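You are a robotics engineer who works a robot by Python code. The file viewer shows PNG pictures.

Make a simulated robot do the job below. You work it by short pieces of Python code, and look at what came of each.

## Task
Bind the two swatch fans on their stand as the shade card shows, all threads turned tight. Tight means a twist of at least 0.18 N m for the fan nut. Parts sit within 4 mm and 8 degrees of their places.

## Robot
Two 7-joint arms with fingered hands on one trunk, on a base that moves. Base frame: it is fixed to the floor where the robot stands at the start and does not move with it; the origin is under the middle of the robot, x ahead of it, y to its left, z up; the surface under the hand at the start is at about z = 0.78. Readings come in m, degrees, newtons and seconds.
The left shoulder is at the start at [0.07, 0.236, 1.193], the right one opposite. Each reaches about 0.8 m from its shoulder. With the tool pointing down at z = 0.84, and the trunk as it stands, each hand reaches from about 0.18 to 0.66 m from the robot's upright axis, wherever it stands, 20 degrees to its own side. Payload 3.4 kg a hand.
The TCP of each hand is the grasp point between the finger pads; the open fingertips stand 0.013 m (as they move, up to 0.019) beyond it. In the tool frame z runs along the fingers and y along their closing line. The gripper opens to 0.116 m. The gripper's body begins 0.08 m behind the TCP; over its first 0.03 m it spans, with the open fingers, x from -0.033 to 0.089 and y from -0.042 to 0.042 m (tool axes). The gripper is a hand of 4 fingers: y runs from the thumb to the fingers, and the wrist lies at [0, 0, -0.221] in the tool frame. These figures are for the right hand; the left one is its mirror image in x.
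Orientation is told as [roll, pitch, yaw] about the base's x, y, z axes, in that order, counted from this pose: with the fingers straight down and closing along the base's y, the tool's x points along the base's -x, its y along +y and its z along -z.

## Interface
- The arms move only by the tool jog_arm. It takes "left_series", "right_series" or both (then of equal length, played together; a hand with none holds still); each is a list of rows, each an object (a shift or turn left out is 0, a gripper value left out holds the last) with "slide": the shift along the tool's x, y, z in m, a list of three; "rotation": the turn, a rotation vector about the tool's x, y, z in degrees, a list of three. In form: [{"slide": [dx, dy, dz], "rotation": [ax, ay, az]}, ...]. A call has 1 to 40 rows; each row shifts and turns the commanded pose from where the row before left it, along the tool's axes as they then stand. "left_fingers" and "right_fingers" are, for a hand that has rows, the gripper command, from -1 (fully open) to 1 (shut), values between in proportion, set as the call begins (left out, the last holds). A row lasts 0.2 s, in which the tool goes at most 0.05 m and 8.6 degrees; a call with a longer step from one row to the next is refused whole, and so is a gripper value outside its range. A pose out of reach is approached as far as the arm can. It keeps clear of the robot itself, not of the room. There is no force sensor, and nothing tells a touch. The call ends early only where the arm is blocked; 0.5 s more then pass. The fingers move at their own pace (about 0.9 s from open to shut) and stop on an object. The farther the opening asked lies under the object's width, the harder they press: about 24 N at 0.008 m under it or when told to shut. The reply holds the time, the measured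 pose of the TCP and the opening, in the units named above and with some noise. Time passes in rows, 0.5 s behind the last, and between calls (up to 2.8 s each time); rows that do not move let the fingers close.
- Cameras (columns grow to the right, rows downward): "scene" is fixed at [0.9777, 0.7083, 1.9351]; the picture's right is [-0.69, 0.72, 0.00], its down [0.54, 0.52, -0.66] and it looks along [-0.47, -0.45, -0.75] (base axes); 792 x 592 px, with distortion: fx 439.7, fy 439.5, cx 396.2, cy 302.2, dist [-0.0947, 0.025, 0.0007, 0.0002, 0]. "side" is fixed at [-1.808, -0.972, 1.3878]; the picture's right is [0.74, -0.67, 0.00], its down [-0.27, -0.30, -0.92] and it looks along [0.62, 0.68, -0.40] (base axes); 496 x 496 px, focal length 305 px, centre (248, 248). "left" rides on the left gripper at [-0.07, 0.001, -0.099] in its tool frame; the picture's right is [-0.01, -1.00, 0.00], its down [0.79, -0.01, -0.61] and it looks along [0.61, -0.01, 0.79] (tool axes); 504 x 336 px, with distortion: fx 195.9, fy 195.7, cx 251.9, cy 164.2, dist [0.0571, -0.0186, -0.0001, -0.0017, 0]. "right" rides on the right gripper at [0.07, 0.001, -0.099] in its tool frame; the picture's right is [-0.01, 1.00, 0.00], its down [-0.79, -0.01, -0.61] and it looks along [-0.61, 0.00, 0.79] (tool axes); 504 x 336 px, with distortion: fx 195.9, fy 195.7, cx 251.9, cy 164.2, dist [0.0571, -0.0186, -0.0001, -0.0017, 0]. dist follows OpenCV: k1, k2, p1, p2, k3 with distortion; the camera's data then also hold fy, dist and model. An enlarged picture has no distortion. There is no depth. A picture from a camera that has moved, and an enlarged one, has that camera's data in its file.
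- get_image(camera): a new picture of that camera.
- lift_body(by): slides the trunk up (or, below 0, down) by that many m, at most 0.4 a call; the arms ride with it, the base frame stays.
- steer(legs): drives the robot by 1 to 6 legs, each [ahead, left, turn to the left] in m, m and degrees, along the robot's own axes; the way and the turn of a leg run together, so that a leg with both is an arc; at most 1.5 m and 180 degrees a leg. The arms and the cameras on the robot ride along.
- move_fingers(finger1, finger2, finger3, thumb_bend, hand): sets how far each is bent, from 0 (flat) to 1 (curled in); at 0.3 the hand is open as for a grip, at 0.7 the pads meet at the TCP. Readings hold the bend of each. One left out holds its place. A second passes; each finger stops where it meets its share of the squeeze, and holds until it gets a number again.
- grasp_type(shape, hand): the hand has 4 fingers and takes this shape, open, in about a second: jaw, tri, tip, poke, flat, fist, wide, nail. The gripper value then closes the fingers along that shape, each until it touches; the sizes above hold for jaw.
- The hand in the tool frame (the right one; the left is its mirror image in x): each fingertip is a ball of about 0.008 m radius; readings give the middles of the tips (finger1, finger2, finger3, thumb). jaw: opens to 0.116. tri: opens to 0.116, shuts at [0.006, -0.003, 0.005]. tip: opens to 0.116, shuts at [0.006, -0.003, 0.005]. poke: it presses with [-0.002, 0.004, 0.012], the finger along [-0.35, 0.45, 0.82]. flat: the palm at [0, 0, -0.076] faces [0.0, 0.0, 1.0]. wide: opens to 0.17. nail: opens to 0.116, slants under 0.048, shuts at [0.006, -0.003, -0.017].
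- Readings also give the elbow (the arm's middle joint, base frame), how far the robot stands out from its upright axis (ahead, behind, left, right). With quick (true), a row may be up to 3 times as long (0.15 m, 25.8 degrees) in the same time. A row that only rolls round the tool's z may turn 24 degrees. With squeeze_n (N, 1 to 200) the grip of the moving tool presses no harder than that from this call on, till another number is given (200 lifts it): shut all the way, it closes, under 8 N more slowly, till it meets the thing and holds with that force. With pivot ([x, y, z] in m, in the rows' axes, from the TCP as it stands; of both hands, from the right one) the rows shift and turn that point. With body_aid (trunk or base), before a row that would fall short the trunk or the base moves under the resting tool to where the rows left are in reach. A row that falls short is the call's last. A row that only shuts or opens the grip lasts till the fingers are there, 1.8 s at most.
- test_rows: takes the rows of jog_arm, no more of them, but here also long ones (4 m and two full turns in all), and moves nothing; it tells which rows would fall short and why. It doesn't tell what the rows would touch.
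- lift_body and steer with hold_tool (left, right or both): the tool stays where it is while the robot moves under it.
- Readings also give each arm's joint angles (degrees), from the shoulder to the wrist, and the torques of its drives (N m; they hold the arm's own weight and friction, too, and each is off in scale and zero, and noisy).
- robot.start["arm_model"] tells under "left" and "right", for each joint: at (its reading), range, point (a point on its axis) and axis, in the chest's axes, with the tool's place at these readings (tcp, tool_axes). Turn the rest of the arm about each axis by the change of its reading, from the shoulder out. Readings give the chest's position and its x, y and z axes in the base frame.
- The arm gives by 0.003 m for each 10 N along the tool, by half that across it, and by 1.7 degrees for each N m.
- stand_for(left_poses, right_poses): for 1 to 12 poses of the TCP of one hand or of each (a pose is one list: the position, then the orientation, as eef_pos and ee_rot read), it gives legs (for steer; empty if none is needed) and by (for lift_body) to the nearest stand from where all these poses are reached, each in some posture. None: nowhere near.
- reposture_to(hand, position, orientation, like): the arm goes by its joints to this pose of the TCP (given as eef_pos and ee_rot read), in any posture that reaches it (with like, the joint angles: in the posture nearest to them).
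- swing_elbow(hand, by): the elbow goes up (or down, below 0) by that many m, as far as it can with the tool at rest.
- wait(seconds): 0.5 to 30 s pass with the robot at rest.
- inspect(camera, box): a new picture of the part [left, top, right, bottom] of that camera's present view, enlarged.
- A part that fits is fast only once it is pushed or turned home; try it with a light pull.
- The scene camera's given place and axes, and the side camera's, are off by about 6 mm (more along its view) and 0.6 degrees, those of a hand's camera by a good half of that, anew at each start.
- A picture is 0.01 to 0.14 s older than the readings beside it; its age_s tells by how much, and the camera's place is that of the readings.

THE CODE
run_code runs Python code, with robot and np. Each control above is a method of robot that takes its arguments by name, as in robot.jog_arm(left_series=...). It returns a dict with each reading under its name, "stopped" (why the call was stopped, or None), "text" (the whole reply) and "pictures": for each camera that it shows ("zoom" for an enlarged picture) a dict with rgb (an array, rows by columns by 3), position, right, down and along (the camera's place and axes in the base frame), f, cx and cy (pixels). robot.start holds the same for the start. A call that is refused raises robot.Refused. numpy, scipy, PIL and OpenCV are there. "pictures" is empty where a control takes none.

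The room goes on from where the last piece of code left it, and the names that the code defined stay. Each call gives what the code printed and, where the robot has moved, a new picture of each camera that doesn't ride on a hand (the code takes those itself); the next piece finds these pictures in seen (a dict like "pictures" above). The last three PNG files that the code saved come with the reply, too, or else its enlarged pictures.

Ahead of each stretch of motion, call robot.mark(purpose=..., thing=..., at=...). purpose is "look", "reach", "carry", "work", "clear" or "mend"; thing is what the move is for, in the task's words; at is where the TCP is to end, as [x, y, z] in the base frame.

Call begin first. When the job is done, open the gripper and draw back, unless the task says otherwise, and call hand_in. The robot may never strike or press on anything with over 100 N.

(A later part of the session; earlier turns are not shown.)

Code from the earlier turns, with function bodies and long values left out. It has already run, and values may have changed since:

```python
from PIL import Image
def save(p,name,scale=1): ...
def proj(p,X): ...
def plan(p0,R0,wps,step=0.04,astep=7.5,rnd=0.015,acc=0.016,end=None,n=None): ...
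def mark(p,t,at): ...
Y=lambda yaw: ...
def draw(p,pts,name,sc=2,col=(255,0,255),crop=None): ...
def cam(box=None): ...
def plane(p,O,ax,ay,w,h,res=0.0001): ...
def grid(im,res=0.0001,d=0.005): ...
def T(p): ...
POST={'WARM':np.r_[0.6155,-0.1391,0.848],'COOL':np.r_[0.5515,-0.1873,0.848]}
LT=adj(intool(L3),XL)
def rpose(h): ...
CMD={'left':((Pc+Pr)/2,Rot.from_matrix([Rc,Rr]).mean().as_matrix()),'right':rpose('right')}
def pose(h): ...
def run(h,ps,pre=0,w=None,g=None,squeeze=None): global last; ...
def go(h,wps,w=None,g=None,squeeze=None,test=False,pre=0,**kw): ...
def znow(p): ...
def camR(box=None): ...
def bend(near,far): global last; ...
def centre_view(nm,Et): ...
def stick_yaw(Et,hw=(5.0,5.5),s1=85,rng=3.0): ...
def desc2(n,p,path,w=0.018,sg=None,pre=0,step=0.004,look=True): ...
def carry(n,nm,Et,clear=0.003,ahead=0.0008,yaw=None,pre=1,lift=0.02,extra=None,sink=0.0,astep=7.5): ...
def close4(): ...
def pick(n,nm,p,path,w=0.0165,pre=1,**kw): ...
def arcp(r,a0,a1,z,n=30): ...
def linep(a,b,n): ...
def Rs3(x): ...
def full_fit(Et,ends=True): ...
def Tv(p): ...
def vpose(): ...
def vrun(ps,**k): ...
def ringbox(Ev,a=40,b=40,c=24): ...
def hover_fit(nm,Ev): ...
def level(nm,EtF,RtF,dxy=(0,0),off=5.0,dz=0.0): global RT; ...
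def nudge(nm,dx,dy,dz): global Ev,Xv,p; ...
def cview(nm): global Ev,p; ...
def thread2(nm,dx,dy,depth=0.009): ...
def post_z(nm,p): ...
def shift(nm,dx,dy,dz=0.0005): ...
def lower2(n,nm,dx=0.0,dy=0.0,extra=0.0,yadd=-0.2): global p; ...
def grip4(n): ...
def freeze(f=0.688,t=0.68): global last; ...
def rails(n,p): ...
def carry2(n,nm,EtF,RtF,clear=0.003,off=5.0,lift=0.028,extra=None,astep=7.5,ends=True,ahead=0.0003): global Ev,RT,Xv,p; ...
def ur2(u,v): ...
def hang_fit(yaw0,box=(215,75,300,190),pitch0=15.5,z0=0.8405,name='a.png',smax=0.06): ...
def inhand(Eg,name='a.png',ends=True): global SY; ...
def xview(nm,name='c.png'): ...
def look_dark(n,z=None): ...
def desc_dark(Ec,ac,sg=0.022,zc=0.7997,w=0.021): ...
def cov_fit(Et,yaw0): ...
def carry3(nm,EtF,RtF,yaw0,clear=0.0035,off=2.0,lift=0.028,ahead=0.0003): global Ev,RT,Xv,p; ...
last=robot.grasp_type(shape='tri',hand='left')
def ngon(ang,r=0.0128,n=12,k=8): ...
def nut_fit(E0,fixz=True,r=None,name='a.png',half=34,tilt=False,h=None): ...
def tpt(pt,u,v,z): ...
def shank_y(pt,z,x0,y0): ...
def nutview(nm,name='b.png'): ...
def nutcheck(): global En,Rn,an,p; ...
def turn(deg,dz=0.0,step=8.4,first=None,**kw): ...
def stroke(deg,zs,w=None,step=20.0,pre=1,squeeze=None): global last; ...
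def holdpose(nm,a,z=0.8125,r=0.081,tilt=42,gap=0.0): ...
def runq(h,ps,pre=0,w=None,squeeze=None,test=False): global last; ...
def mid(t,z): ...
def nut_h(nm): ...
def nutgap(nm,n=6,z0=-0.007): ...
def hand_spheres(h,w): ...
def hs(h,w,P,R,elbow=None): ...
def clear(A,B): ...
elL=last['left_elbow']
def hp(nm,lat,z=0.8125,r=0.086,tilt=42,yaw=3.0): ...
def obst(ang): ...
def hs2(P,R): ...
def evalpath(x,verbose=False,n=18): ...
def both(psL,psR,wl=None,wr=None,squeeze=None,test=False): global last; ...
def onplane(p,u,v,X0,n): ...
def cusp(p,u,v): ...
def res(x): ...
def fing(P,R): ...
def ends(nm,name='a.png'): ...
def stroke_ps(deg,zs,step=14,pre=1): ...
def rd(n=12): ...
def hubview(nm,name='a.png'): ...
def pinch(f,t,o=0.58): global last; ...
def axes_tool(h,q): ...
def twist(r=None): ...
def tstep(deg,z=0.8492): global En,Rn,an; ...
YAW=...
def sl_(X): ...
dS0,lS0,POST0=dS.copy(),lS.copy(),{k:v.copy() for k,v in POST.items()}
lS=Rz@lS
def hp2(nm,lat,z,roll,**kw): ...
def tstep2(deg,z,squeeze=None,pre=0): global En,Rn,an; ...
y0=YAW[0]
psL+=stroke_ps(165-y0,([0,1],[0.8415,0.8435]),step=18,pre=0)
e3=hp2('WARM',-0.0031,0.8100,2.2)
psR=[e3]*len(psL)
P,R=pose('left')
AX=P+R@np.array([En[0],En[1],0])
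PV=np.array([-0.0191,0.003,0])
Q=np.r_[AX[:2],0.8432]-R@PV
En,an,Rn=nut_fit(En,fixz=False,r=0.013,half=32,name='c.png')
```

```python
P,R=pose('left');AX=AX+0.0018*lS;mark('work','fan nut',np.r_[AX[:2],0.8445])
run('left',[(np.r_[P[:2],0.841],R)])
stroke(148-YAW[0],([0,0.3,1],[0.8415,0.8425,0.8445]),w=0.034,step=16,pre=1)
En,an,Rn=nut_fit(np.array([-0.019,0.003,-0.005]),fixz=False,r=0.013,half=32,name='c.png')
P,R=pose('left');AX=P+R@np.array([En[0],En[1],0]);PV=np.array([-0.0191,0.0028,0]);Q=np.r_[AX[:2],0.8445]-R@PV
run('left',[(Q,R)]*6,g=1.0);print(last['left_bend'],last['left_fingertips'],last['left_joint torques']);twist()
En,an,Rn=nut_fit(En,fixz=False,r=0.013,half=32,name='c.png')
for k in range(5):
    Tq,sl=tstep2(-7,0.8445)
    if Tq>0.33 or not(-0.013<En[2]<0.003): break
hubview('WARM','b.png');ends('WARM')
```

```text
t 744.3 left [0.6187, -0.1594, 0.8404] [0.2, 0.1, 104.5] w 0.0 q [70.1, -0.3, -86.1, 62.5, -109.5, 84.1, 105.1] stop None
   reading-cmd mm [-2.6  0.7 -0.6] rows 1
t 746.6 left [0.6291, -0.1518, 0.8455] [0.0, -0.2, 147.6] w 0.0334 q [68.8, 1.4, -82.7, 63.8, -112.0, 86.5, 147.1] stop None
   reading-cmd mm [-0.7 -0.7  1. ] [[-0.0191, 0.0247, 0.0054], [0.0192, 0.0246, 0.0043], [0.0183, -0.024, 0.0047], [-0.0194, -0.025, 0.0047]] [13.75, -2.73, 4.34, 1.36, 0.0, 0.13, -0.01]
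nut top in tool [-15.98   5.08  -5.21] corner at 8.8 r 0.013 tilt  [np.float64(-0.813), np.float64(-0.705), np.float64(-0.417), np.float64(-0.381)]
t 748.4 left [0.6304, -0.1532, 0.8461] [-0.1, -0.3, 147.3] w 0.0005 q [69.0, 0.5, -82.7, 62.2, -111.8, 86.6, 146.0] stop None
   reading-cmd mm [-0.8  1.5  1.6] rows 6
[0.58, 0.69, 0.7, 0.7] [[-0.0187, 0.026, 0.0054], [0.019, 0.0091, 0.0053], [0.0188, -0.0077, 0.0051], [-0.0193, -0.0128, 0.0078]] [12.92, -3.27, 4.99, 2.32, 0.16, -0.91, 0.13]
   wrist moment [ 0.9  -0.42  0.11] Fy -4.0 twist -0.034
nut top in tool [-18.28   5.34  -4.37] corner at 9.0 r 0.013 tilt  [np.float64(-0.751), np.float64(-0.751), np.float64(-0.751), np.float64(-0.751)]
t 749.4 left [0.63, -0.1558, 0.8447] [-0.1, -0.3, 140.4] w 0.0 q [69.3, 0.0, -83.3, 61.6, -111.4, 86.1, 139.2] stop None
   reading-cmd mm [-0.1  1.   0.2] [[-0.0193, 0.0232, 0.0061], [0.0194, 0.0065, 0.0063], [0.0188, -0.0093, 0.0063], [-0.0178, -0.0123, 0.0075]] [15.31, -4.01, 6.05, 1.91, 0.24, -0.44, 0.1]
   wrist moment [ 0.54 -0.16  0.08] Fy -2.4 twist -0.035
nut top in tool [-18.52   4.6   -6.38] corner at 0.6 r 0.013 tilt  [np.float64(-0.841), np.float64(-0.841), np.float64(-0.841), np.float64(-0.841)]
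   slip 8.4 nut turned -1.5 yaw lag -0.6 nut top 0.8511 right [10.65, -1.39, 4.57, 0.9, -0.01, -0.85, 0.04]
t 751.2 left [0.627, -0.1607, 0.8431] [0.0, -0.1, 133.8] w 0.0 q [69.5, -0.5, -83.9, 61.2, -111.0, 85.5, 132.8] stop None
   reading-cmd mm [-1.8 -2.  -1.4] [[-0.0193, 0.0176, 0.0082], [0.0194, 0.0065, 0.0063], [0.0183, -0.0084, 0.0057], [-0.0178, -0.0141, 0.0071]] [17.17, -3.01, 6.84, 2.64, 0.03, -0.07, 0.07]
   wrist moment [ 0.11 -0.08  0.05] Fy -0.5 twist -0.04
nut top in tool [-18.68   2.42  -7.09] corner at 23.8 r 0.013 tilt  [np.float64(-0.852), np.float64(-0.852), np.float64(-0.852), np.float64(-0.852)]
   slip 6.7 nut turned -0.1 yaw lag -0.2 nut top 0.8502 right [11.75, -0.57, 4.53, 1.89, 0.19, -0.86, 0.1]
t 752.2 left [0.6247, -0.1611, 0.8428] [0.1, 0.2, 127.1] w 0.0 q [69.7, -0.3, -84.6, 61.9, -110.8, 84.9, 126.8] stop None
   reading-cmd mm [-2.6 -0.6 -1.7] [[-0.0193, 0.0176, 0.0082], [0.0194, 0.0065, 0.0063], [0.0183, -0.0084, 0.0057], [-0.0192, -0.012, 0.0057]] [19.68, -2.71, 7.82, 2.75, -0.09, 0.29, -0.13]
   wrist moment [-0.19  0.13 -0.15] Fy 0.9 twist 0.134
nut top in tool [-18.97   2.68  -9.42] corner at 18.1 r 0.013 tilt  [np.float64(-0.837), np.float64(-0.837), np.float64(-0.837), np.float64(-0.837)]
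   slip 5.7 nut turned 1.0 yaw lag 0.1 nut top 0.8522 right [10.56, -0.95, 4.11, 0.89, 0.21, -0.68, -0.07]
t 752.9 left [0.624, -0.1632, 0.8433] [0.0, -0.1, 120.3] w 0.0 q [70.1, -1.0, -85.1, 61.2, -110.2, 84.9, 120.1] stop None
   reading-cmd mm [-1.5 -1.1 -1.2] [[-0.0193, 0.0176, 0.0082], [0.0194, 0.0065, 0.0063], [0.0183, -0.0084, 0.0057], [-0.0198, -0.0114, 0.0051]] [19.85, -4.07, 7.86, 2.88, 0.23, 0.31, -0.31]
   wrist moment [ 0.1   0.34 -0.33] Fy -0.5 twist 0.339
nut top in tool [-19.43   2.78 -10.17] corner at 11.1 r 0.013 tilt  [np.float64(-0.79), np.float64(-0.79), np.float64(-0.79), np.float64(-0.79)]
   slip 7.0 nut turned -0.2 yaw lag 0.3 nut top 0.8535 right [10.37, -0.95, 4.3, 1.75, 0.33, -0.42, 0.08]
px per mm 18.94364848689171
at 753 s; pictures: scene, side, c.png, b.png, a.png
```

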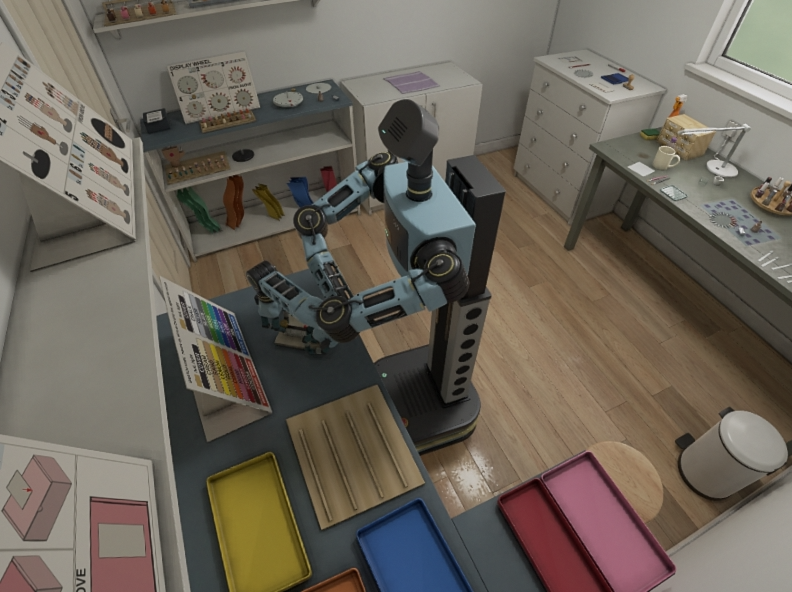

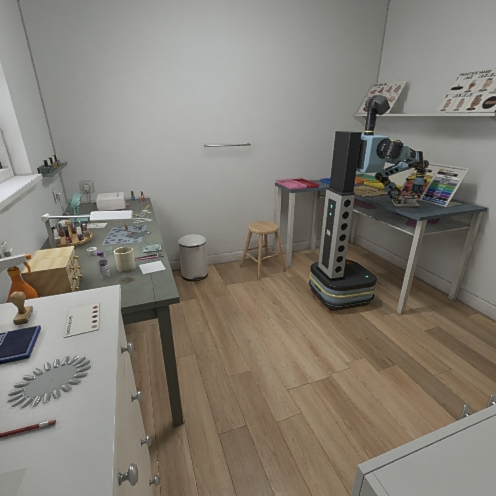

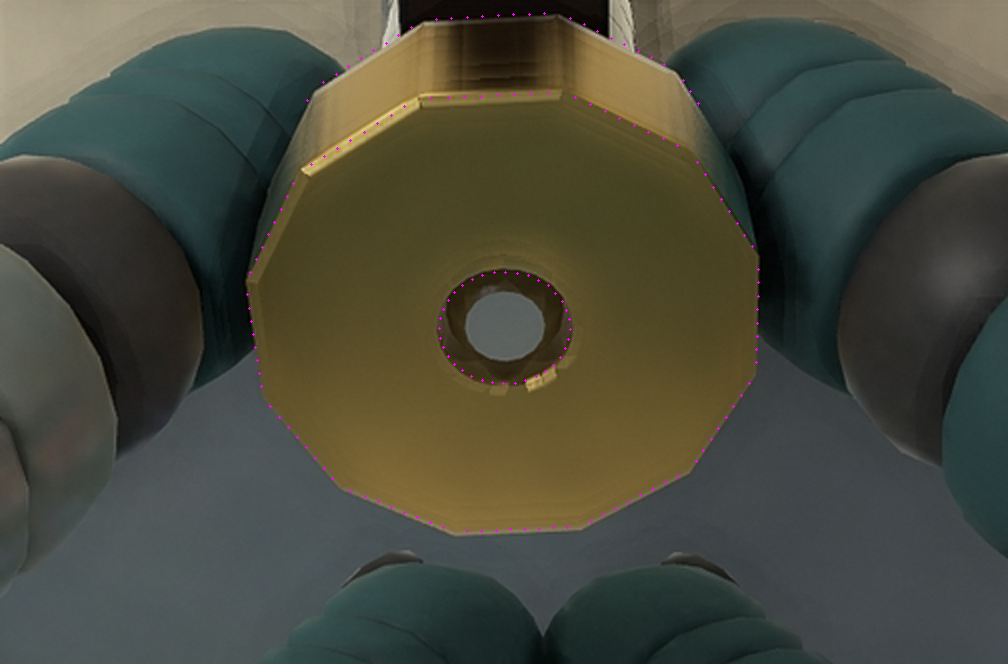

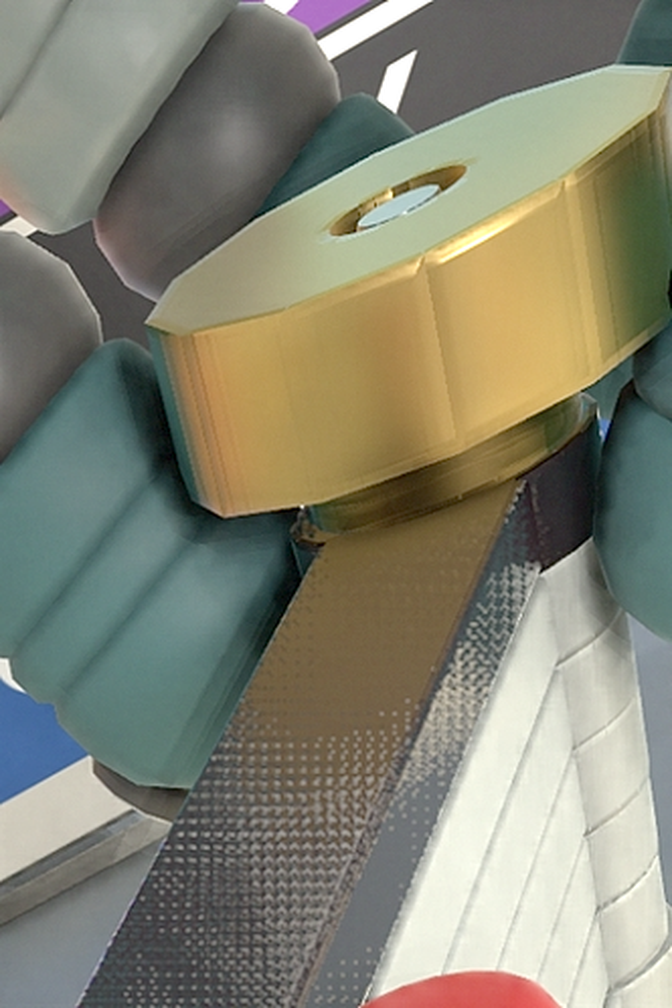

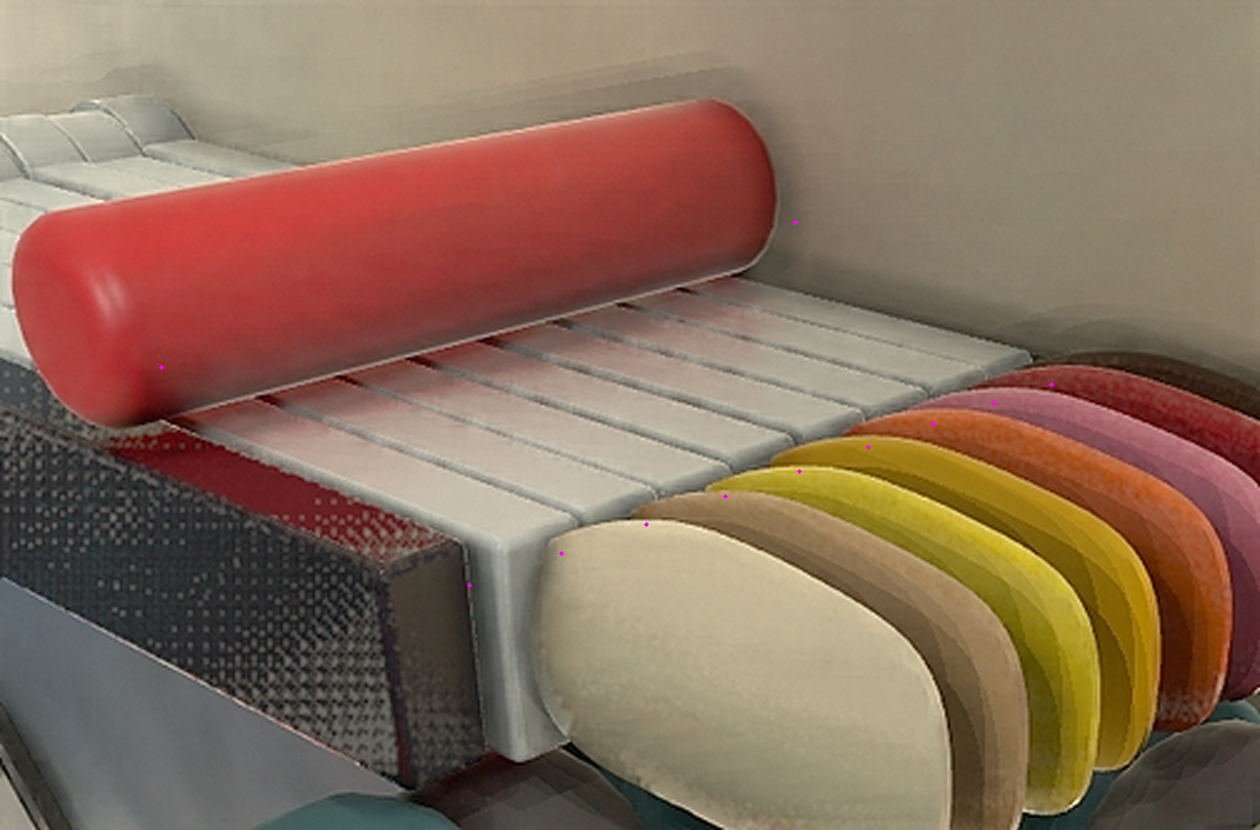

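```python
P,R=pose('left');mark('clear','fan nut',np.r_[P[:2],0.875])
run('left',[(np.r_[P[:2],z],R) for z in(0.8425,0.840,0.8385)]);twist()
run('left',[(np.r_[P[:2],0.8385],R)]*2+[(np.r_[P[:2],z],R) for z in(0.843,0.853,0.866,0.875)],w=0.042)
print(last['left_fingertips'],last['right_joint torques'])
En,an,Rn=nut_fit(np.array([-0.019,0.003,0.025]),fixz=False,r=0.013,half=32,name='c.png');print('abs',(an-last['left_ee_rot'][2])%30-30)
ends('WARM');save(cam(),'b.png',2)
```

```text
t 753.7 left [0.6233, -0.1643, 0.8385] [0.0, -0.1, 120.2] w 0.0 q [69.8, -1.2, -85.2, 60.6, -110.3, 84.5, 119.8] stop None
   reading-cmd mm [-2.2 -2.2  0. ] rows 3
   wrist moment [ 0.1   0.9  -0.29] Fy -0.4 twist 0.298
t 756.2 left [0.6231, -0.1637, 0.876] [0.1, -0.2, 119.7] w 0.0421 q [73.0, -0.2, -83.2, 63.7, -108.2, 88.5, 120.5] stop None
   reading-cmd mm [-2.4 -1.6  1. ] rows 6
[[-0.0189, 0.0285, 0.0041], [0.0195, 0.029, 0.0053], [0.0197, -0.0278, 0.0046], [-0.0177, -0.0276, 0.0054]] [10.64, -0.6, 4.49, 0.86, 0.13, -0.88, 0.04]
nut top in tool [-17.44   2.85  26.1 ] corner at 10.3 r 0.013 tilt  [np.float64(-0.862), np.float64(-0.862), np.float64(-0.862), np.float64(-0.862)]
abs -19.39938874742883
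px per mm 18.91353988831328
at 756 s; pictures: scene, side, c.png, a.png, b.png
```

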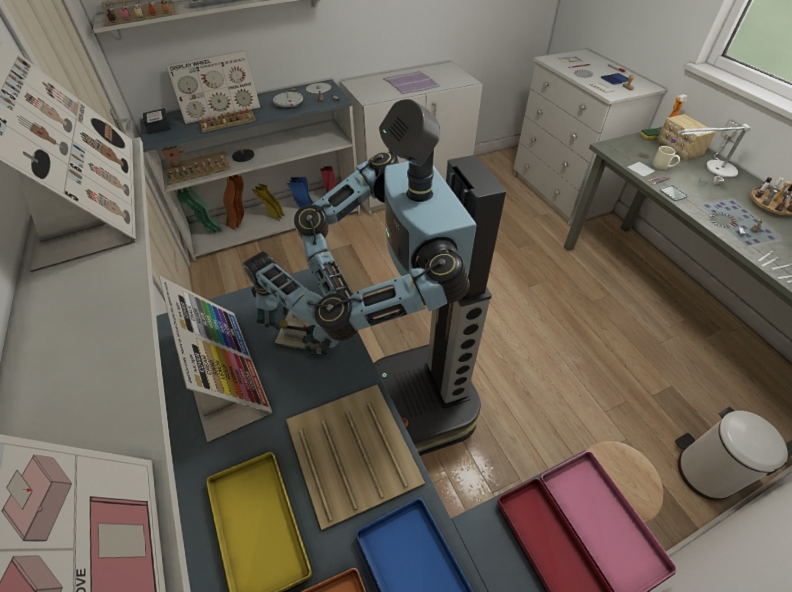

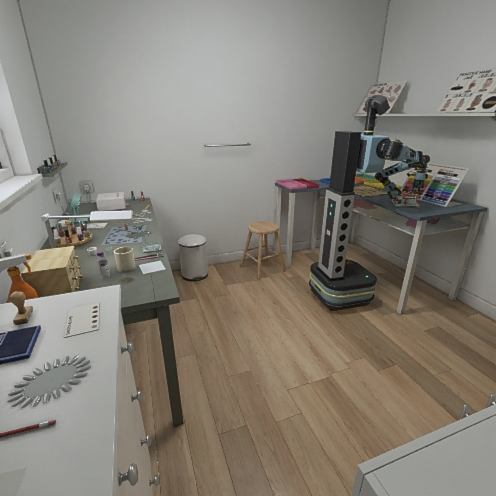

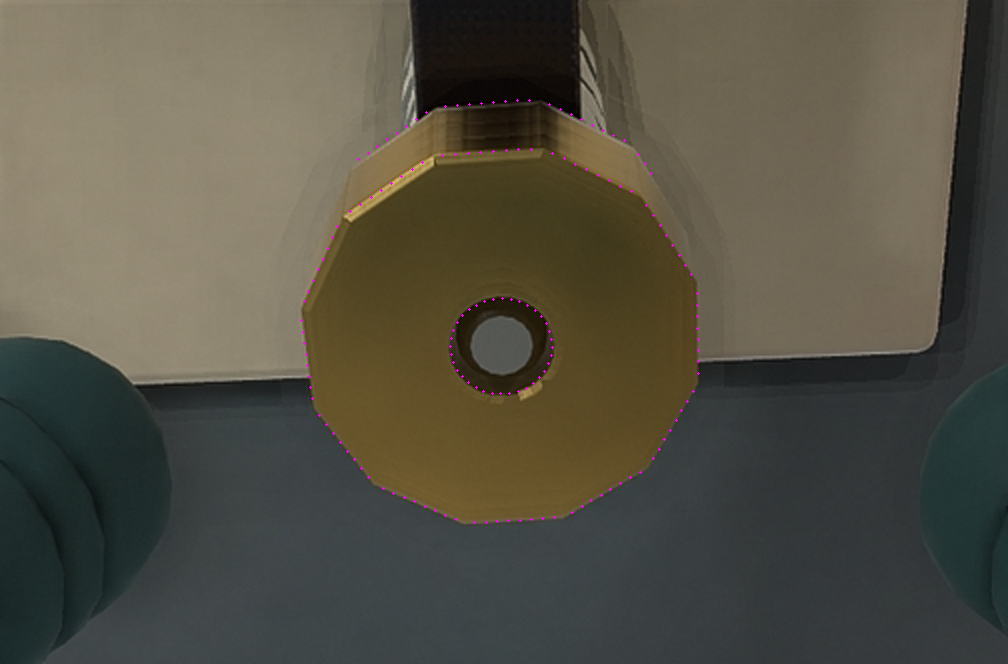

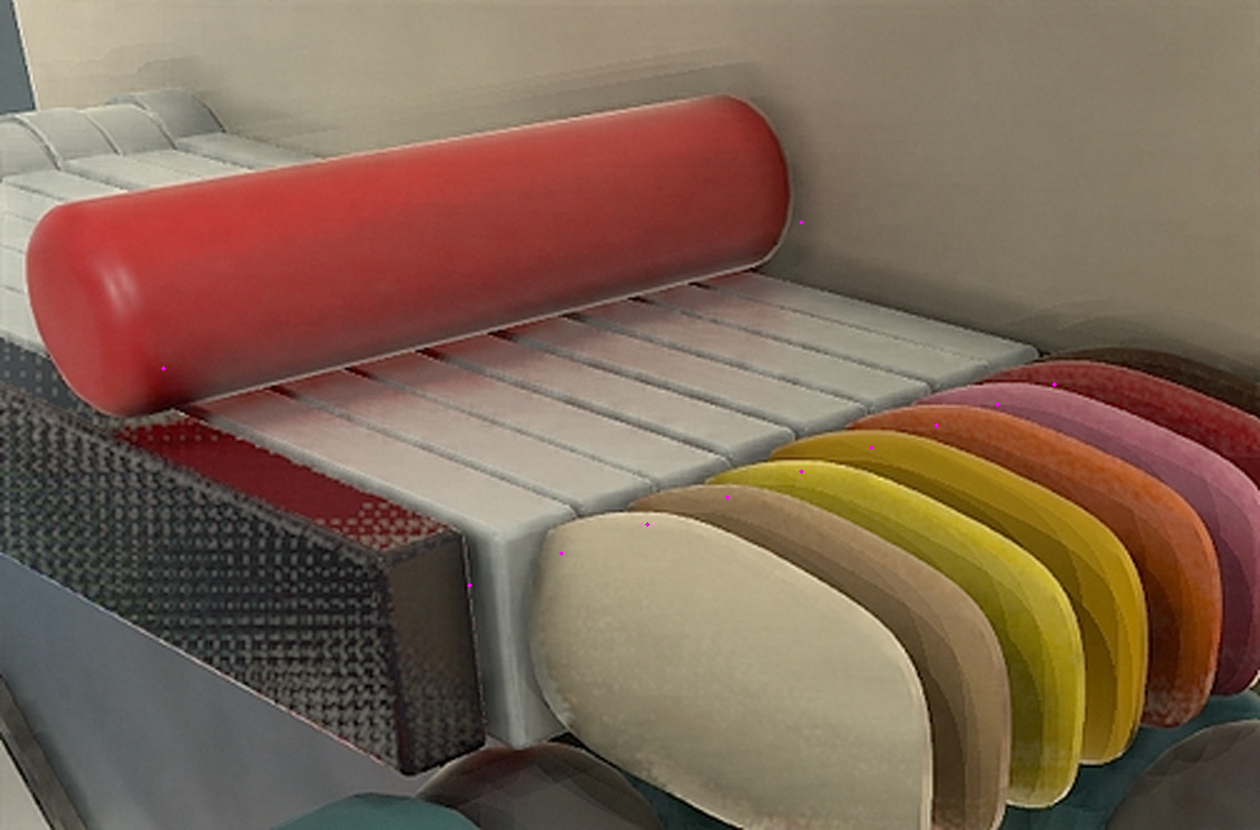

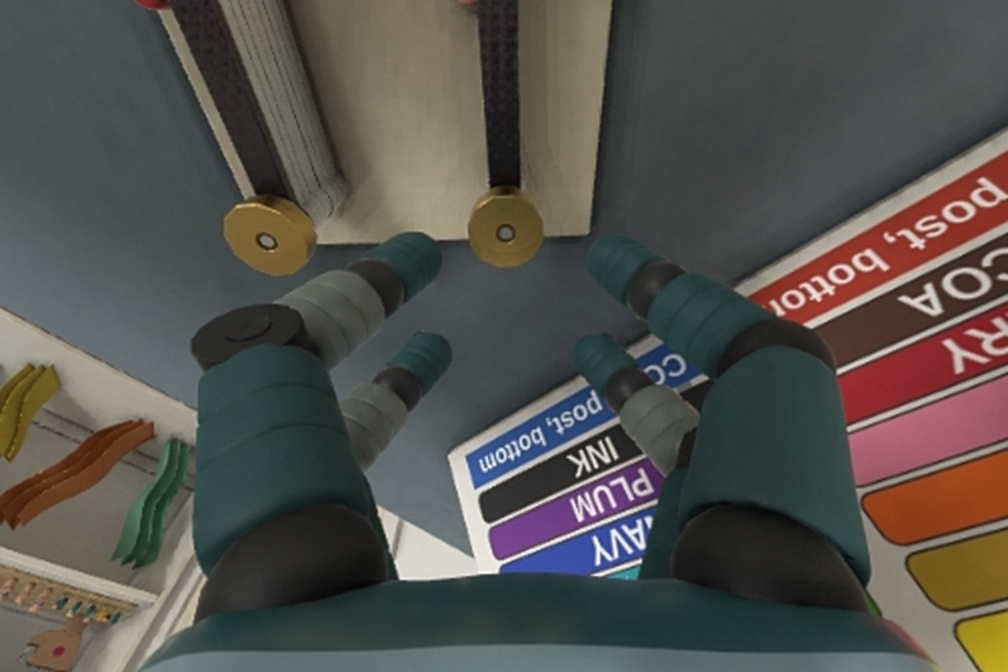

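```python
EW,aW=En.copy(),an
EC,aC,_=nut_fit(EW+[0.0,0.080,0],fixz=True,r=0.013,half=36,name='a.png')
d=EC-EW;th=np.degrees(np.arctan2(d[0],d[1]));print('nut spacing',np.linalg.norm(d[:2])*1000,'stand heading in tool',th)
yaw=last['left_ee_rot'][2];Rr_=rpose('left')[1];dw=Rr_@d;hs_=np.degrees(np.arctan2(dw[1],dw[0]))%360-90;print('stand dS heading now',hs_,'at first',np.degrees(np.arctan2(dS0[1],dS0[0])))
print('cool abs',(aC-yaw)%30-30,' on the stand',(aC-yaw+hs_)%30,' before',(-115.3+127)%30,' warm on the stand',(aW-yaw+hs_)%30)
ims=[]
for E in(EC,EW):
    q=proj(LT,E)[0];pt=T(cam([q[0]-30,q[1]-24,q[0]+30,q[1]+24]));ims.append(plane(pt,E,np.array([0,-1.,0]),np.array([-1.,0,0]),0.01001,0.01001,0.00002));print((E-pt['position'])/(E-pt['position'])[2])
Image.fromarray(grid(np.hstack(ims).copy(),0.00002,0.001)).save('b.png')
save(cam([40,0,320,150]),'c.png',2)
```

```text
nut top in tool [-12.99  82.51  26.1 ] corner at 6.8 r 0.013 tilt  [np.float64(-0.931), np.float64(-0.931), np.float64(-0.931), np.float64(-0.931)]
nut spacing 79.78187199074645 stand heading in tool 3.194153216249441
stand dS heading now 122.89448663319837 at first 127.00000000000001
cool abs -22.882889069284772  on the stand 10.011597563913597  before 11.700000000000003  warm on the stand 13.495097885769539
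[0.4863 0.6402 1.    ]
[ 0.4502 -0.007   1.    ]
at 756 s; pictures: a.png, b.png, c.png
```

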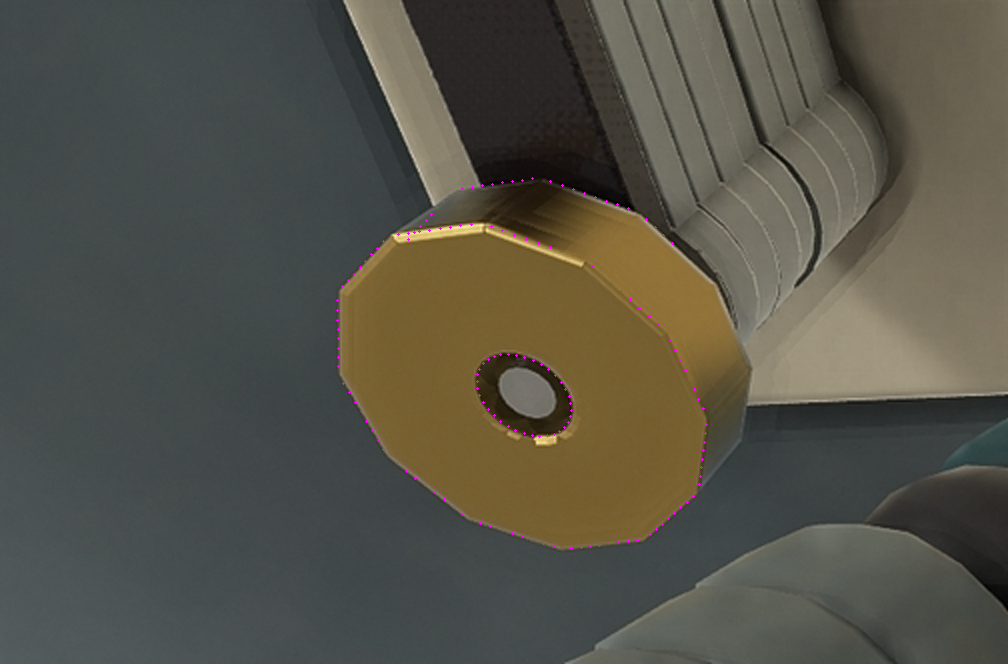

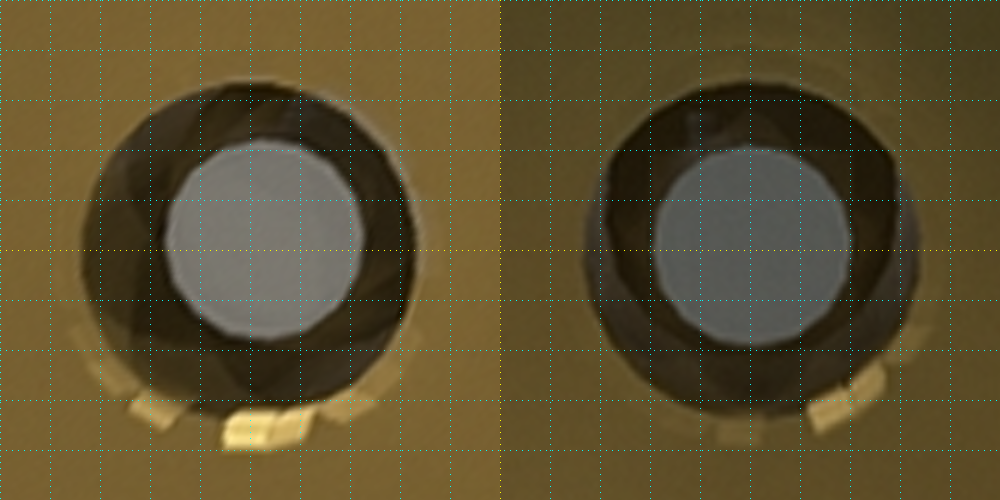

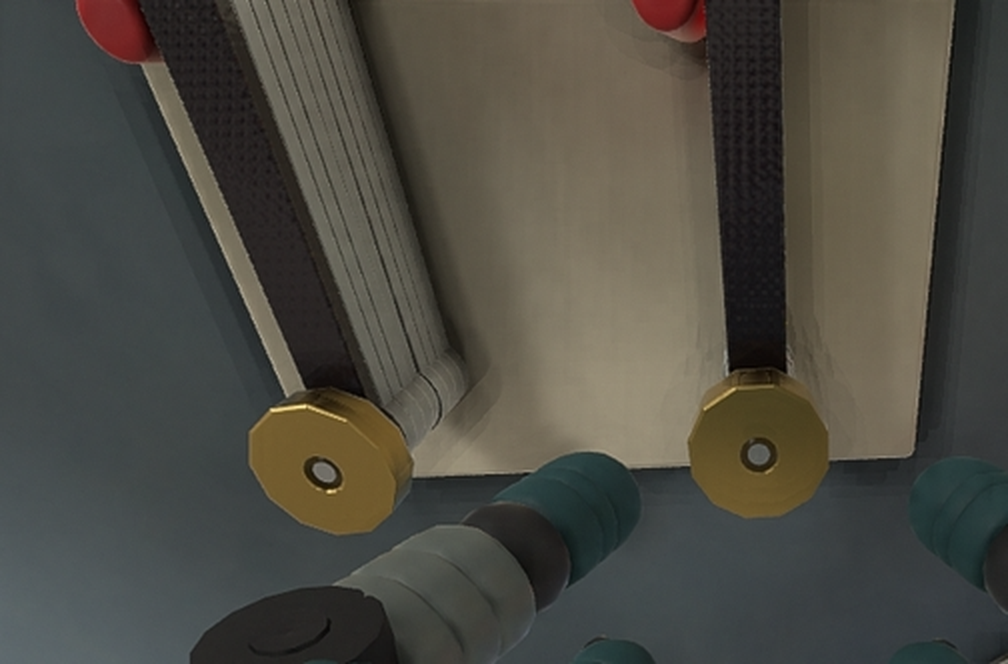

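```python
def bore(E,n=4):
    q=proj(LT,E)[0];acc=[]
    for i in range(n):
        pt=T(cam([q[0]-30,q[1]-24,q[0]+30,q[1]+24]));acc.append(plane(pt,E,np.array([0,-1.,0]),np.array([-1.,0,0]),0.01001,0.01001,0.00002).astype(float))
    b=np.mean(acc,0);return (255*np.clip(b/140,0,1)**0.7).astype(np.uint8)
bW=bore(EW)
P,R=pose('left');Q=P+R@np.r_[(EC-EW)[:2],0]
mark('look','fan nut',Q);go('left',[(Q,R)],step=0.025,acc=0.012)
EC2,aC2,_=nut_fit(EW,fixz=False,r=0.013,half=32,name='c.png');bC=bore(EC2)
Image.fromarray(grid(np.hstack([bC,bW]).copy(),0.00002,0.001)).save('b.png');print('cool abs',(aC2-last['left_ee_rot'][2])%30-30,'top',znow(cam())-EC2[2])
save(cam([120,0,420,200]),'a.png',2)
```

```text
t 758.4 left [0.5564, -0.2052, 0.8741] [0.1, -0.2, 119.7] w 0.0421 q [72.5, -11.7, -84.7, 57.9, -109.2, 88.3, 126.3] stop None
   reading-cmd mm [-2.3  0.6 -0.9] rows 5
nut top in tool [-17.44   3.41  24.75] corner at 7.4 r 0.013 tilt  [np.float64(-0.918), np.float64(-0.918), np.float64(-0.918), np.float64(-0.918)]
cool abs -22.280518453824087 top 0.8496749790283591
at 758 s; pictures: scene, side, c.png, b.png, a.png
```

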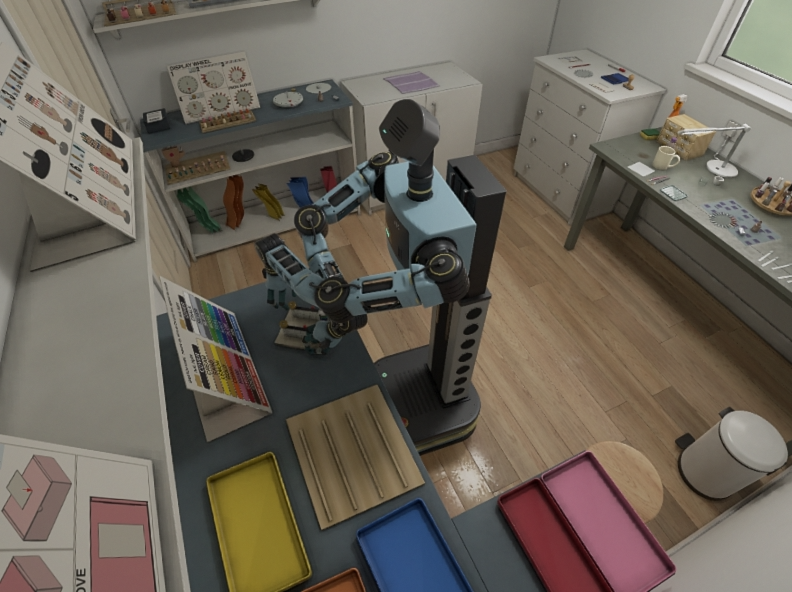

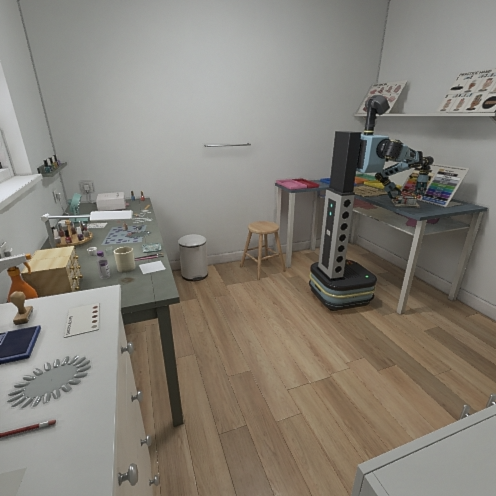

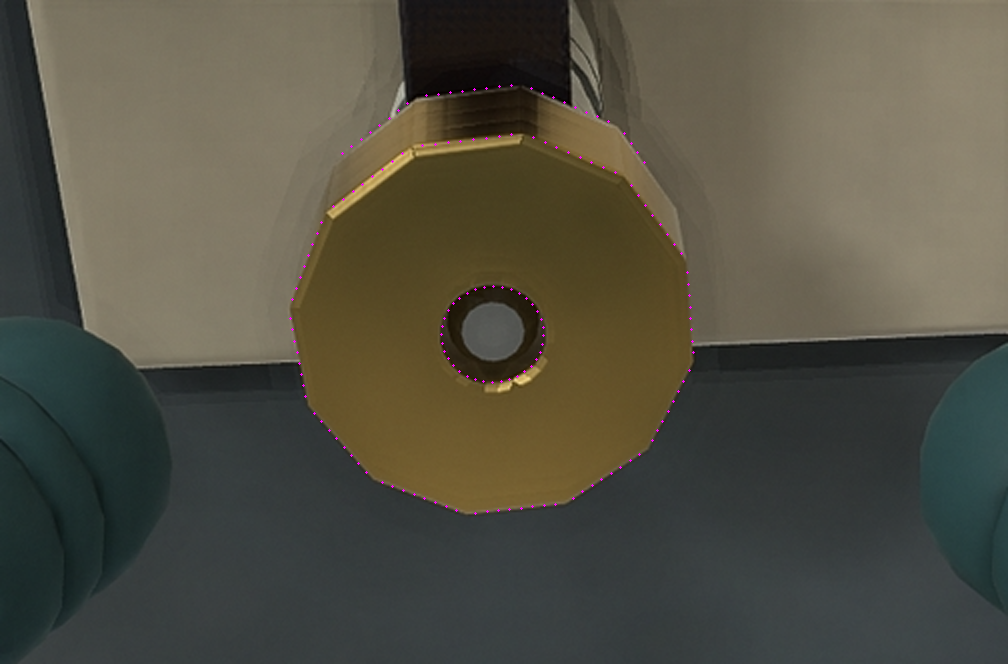

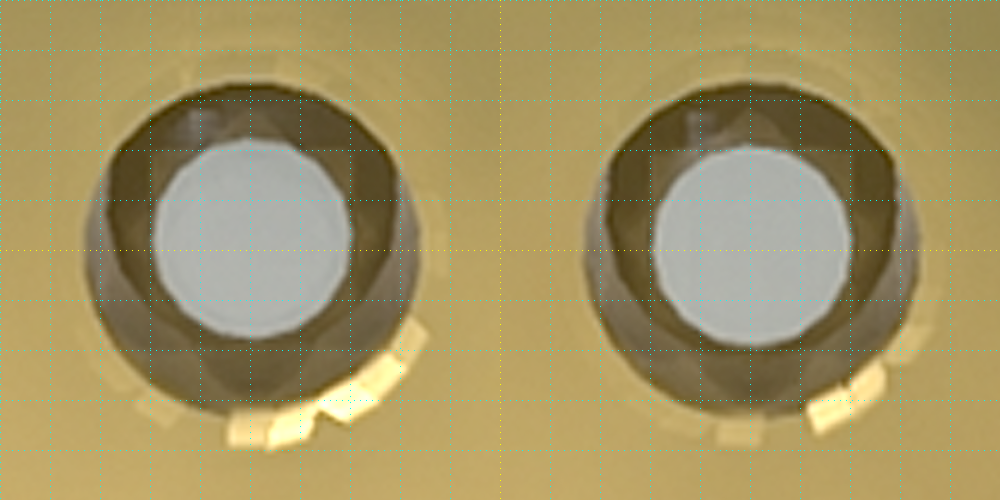

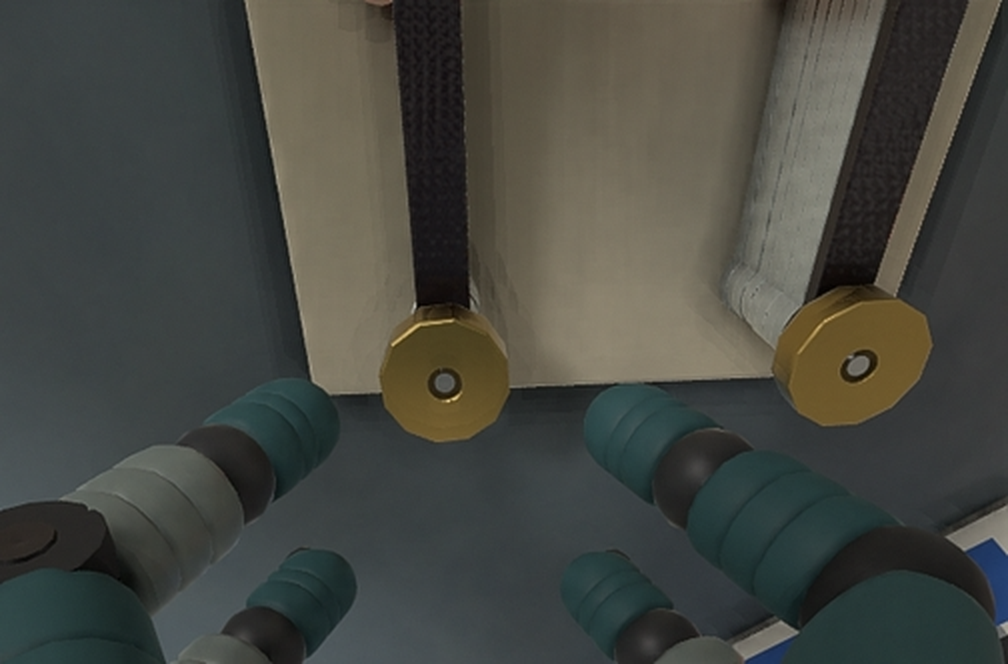

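```python
EW2,aW2,_=nut_fit(EC2-(EC-EW),fixz=True,r=0.013,half=36,name='c.png');bW2=bore(EW2);print('warm abs',(aW2-last['left_ee_rot'][2])%30-30)
Image.fromarray(grid(np.hstack([bore(EC2),bW2]).copy(),0.00002,0.001)).save('b.png');v=EW2-T(cam())['position'];print(v/v[2])
hubview('WARM','a.png')
```

```text
nut top in tool [-21.9  -76.02  24.75] corner at 10.1 r 0.013 tilt  [np.float64(-0.881), np.float64(-0.881), np.float64(-0.881), np.float64(-0.881)]
warm abs -19.590613517463623
[ 0.4185 -0.6549  1.    ]
at 758 s; pictures: c.png, b.png, a.png
```

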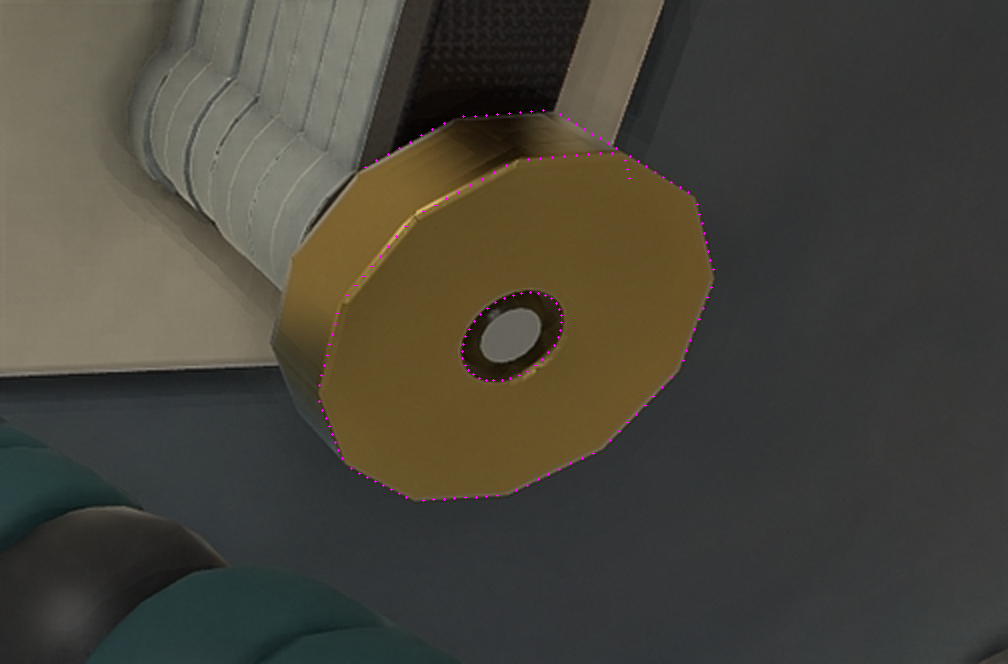

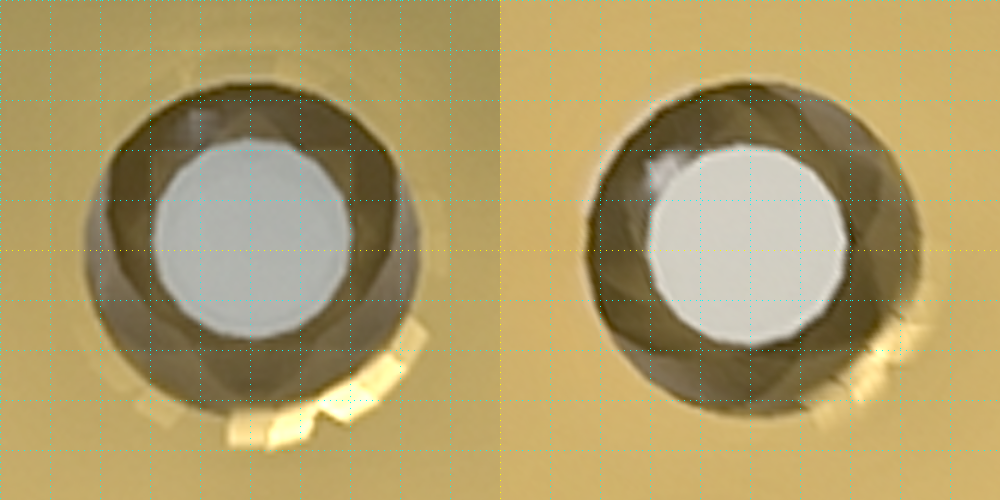

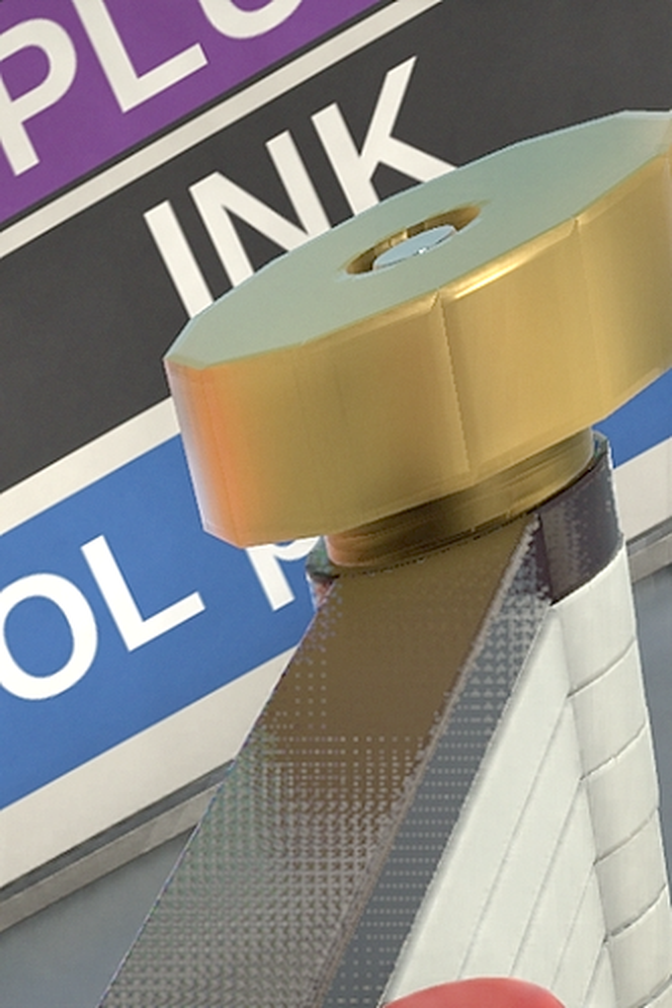

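```python
PL,RL=pose('left');AXC=PL+RL@np.r_[EC2[:2],0];AXC[2]=0.848
hd=np.radians(123.0);dS=np.array([np.cos(hd),np.sin(hd),0]);lS=np.array([-np.sin(hd),np.cos(hd),0])
POST['COOL']=AXC-np.array([0.0024,0.0010,0]);POST['WARM']=POST['COOL']-0.08*lS
print(POST,POST0)
PR,RR=pose('right');print('right now s,lat',(PR-POST['WARM'])@dS,(PR-POST['WARM'])@lS,(rpose('right')[0]-POST['WARM'])@lS)
pr=camR([130,20,400,200]);KK=[POST['WARM']+[0,0,0.002]]+[np.r_[(POST['WARM']+0.066*dS+0.0108*lS)[:2],z] for z in(0.792,0.836)];draw(pr,proj(pr,np.array(KK)),'a.png')
w1=(PR-0.005*lS+[0,0,0.005]+0.003*dS,RR);w2=hp('WARM',0.006,z=0.870,r=0.116);w3=hp('COOL',0.005,z=0.870,r=0.116);w4=hp('COOL',0.005,z=0.850,r=0.102)
psR=[w1]+plan(w1[0],w1[1],[w2,w3,w4],step=0.025,acc=0.01,end=0.005,rnd=0.005,n=12)
PV=np.array([-0.0188,0.0005,0]);G=np.r_[AXC[:2],0.856]-Y(160)@PV
psL=plan(PL,RL,[(G+[0,0,0.010],Y(155)),(G,Y(160))],step=0.02,astep=8,acc=0.008,rnd=0.002,n=8);psL+=[psL[-1]]*(len(psR)-len(psL))
O=obst({'WARM':0,'COOL':0})
for (pl,Rl),(p_,Q_) in zip(psL,psR):
    W=hs2(p_,Q_);print(np.round(pl,3),np.round(p_,3),int(1000*clear(W,hs('left',0.036,pl,Rl,elL))),int(1000*min(clear(W,v) for v in O.values())))
txt=both(psL,psR,test=True);print(txt[:100])
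```

```text
{'WARM': array([ 0.6118, -0.1498,  0.848 ]), 'COOL': array([ 0.5447, -0.1934,  0.848 ])} {'WARM': array([ 0.6152, -0.1394,  0.848 ]), 'COOL': array([ 0.5513, -0.1876,  0.848 ])}
right now s,lat 0.09244799593848546 -0.0309553436694515 -0.03295383918311856
[ 0.559 -0.205  0.874] [ 0.59  -0.05   0.815] 62 2
[ 0.56  -0.204  0.873] [ 0.589 -0.048  0.821] 57 2
[ 0.561 -0.203  0.871] [ 0.587 -0.044  0.834] 48 3
[ 0.562 -0.202  0.87 ] [ 0.584 -0.038  0.852] 35 8
[ 0.563 -0.2    0.868] [ 0.58  -0.033  0.868] 26 18
[ 0.564 -0.199  0.867] [ 0.566 -0.041  0.871] 33 16
[ 0.565 -0.198  0.861] [ 0.55  -0.051  0.871] 44 19
[ 0.565 -0.198  0.856] [ 0.535 -0.062  0.871] 54 15
[ 0.565 -0.198  0.856] [ 0.521 -0.071  0.871] 54 17
[ 0.565 -0.198  0.856] [ 0.515 -0.077  0.867] 49 18
[ 0.565 -0.198  0.856] [ 0.517 -0.082  0.859] 47 11
[ 0.565 -0.198  0.856] [ 0.52  -0.086  0.854] 48 8
[ 0.565 -0.198  0.856] [ 0.521 -0.087  0.851] 48 7
every row is in reach
left fingertips at the last pose, as now bent (base frame): [[0.534, -0.219, 0
at 758 s; pictures: scene, side, a.png
```

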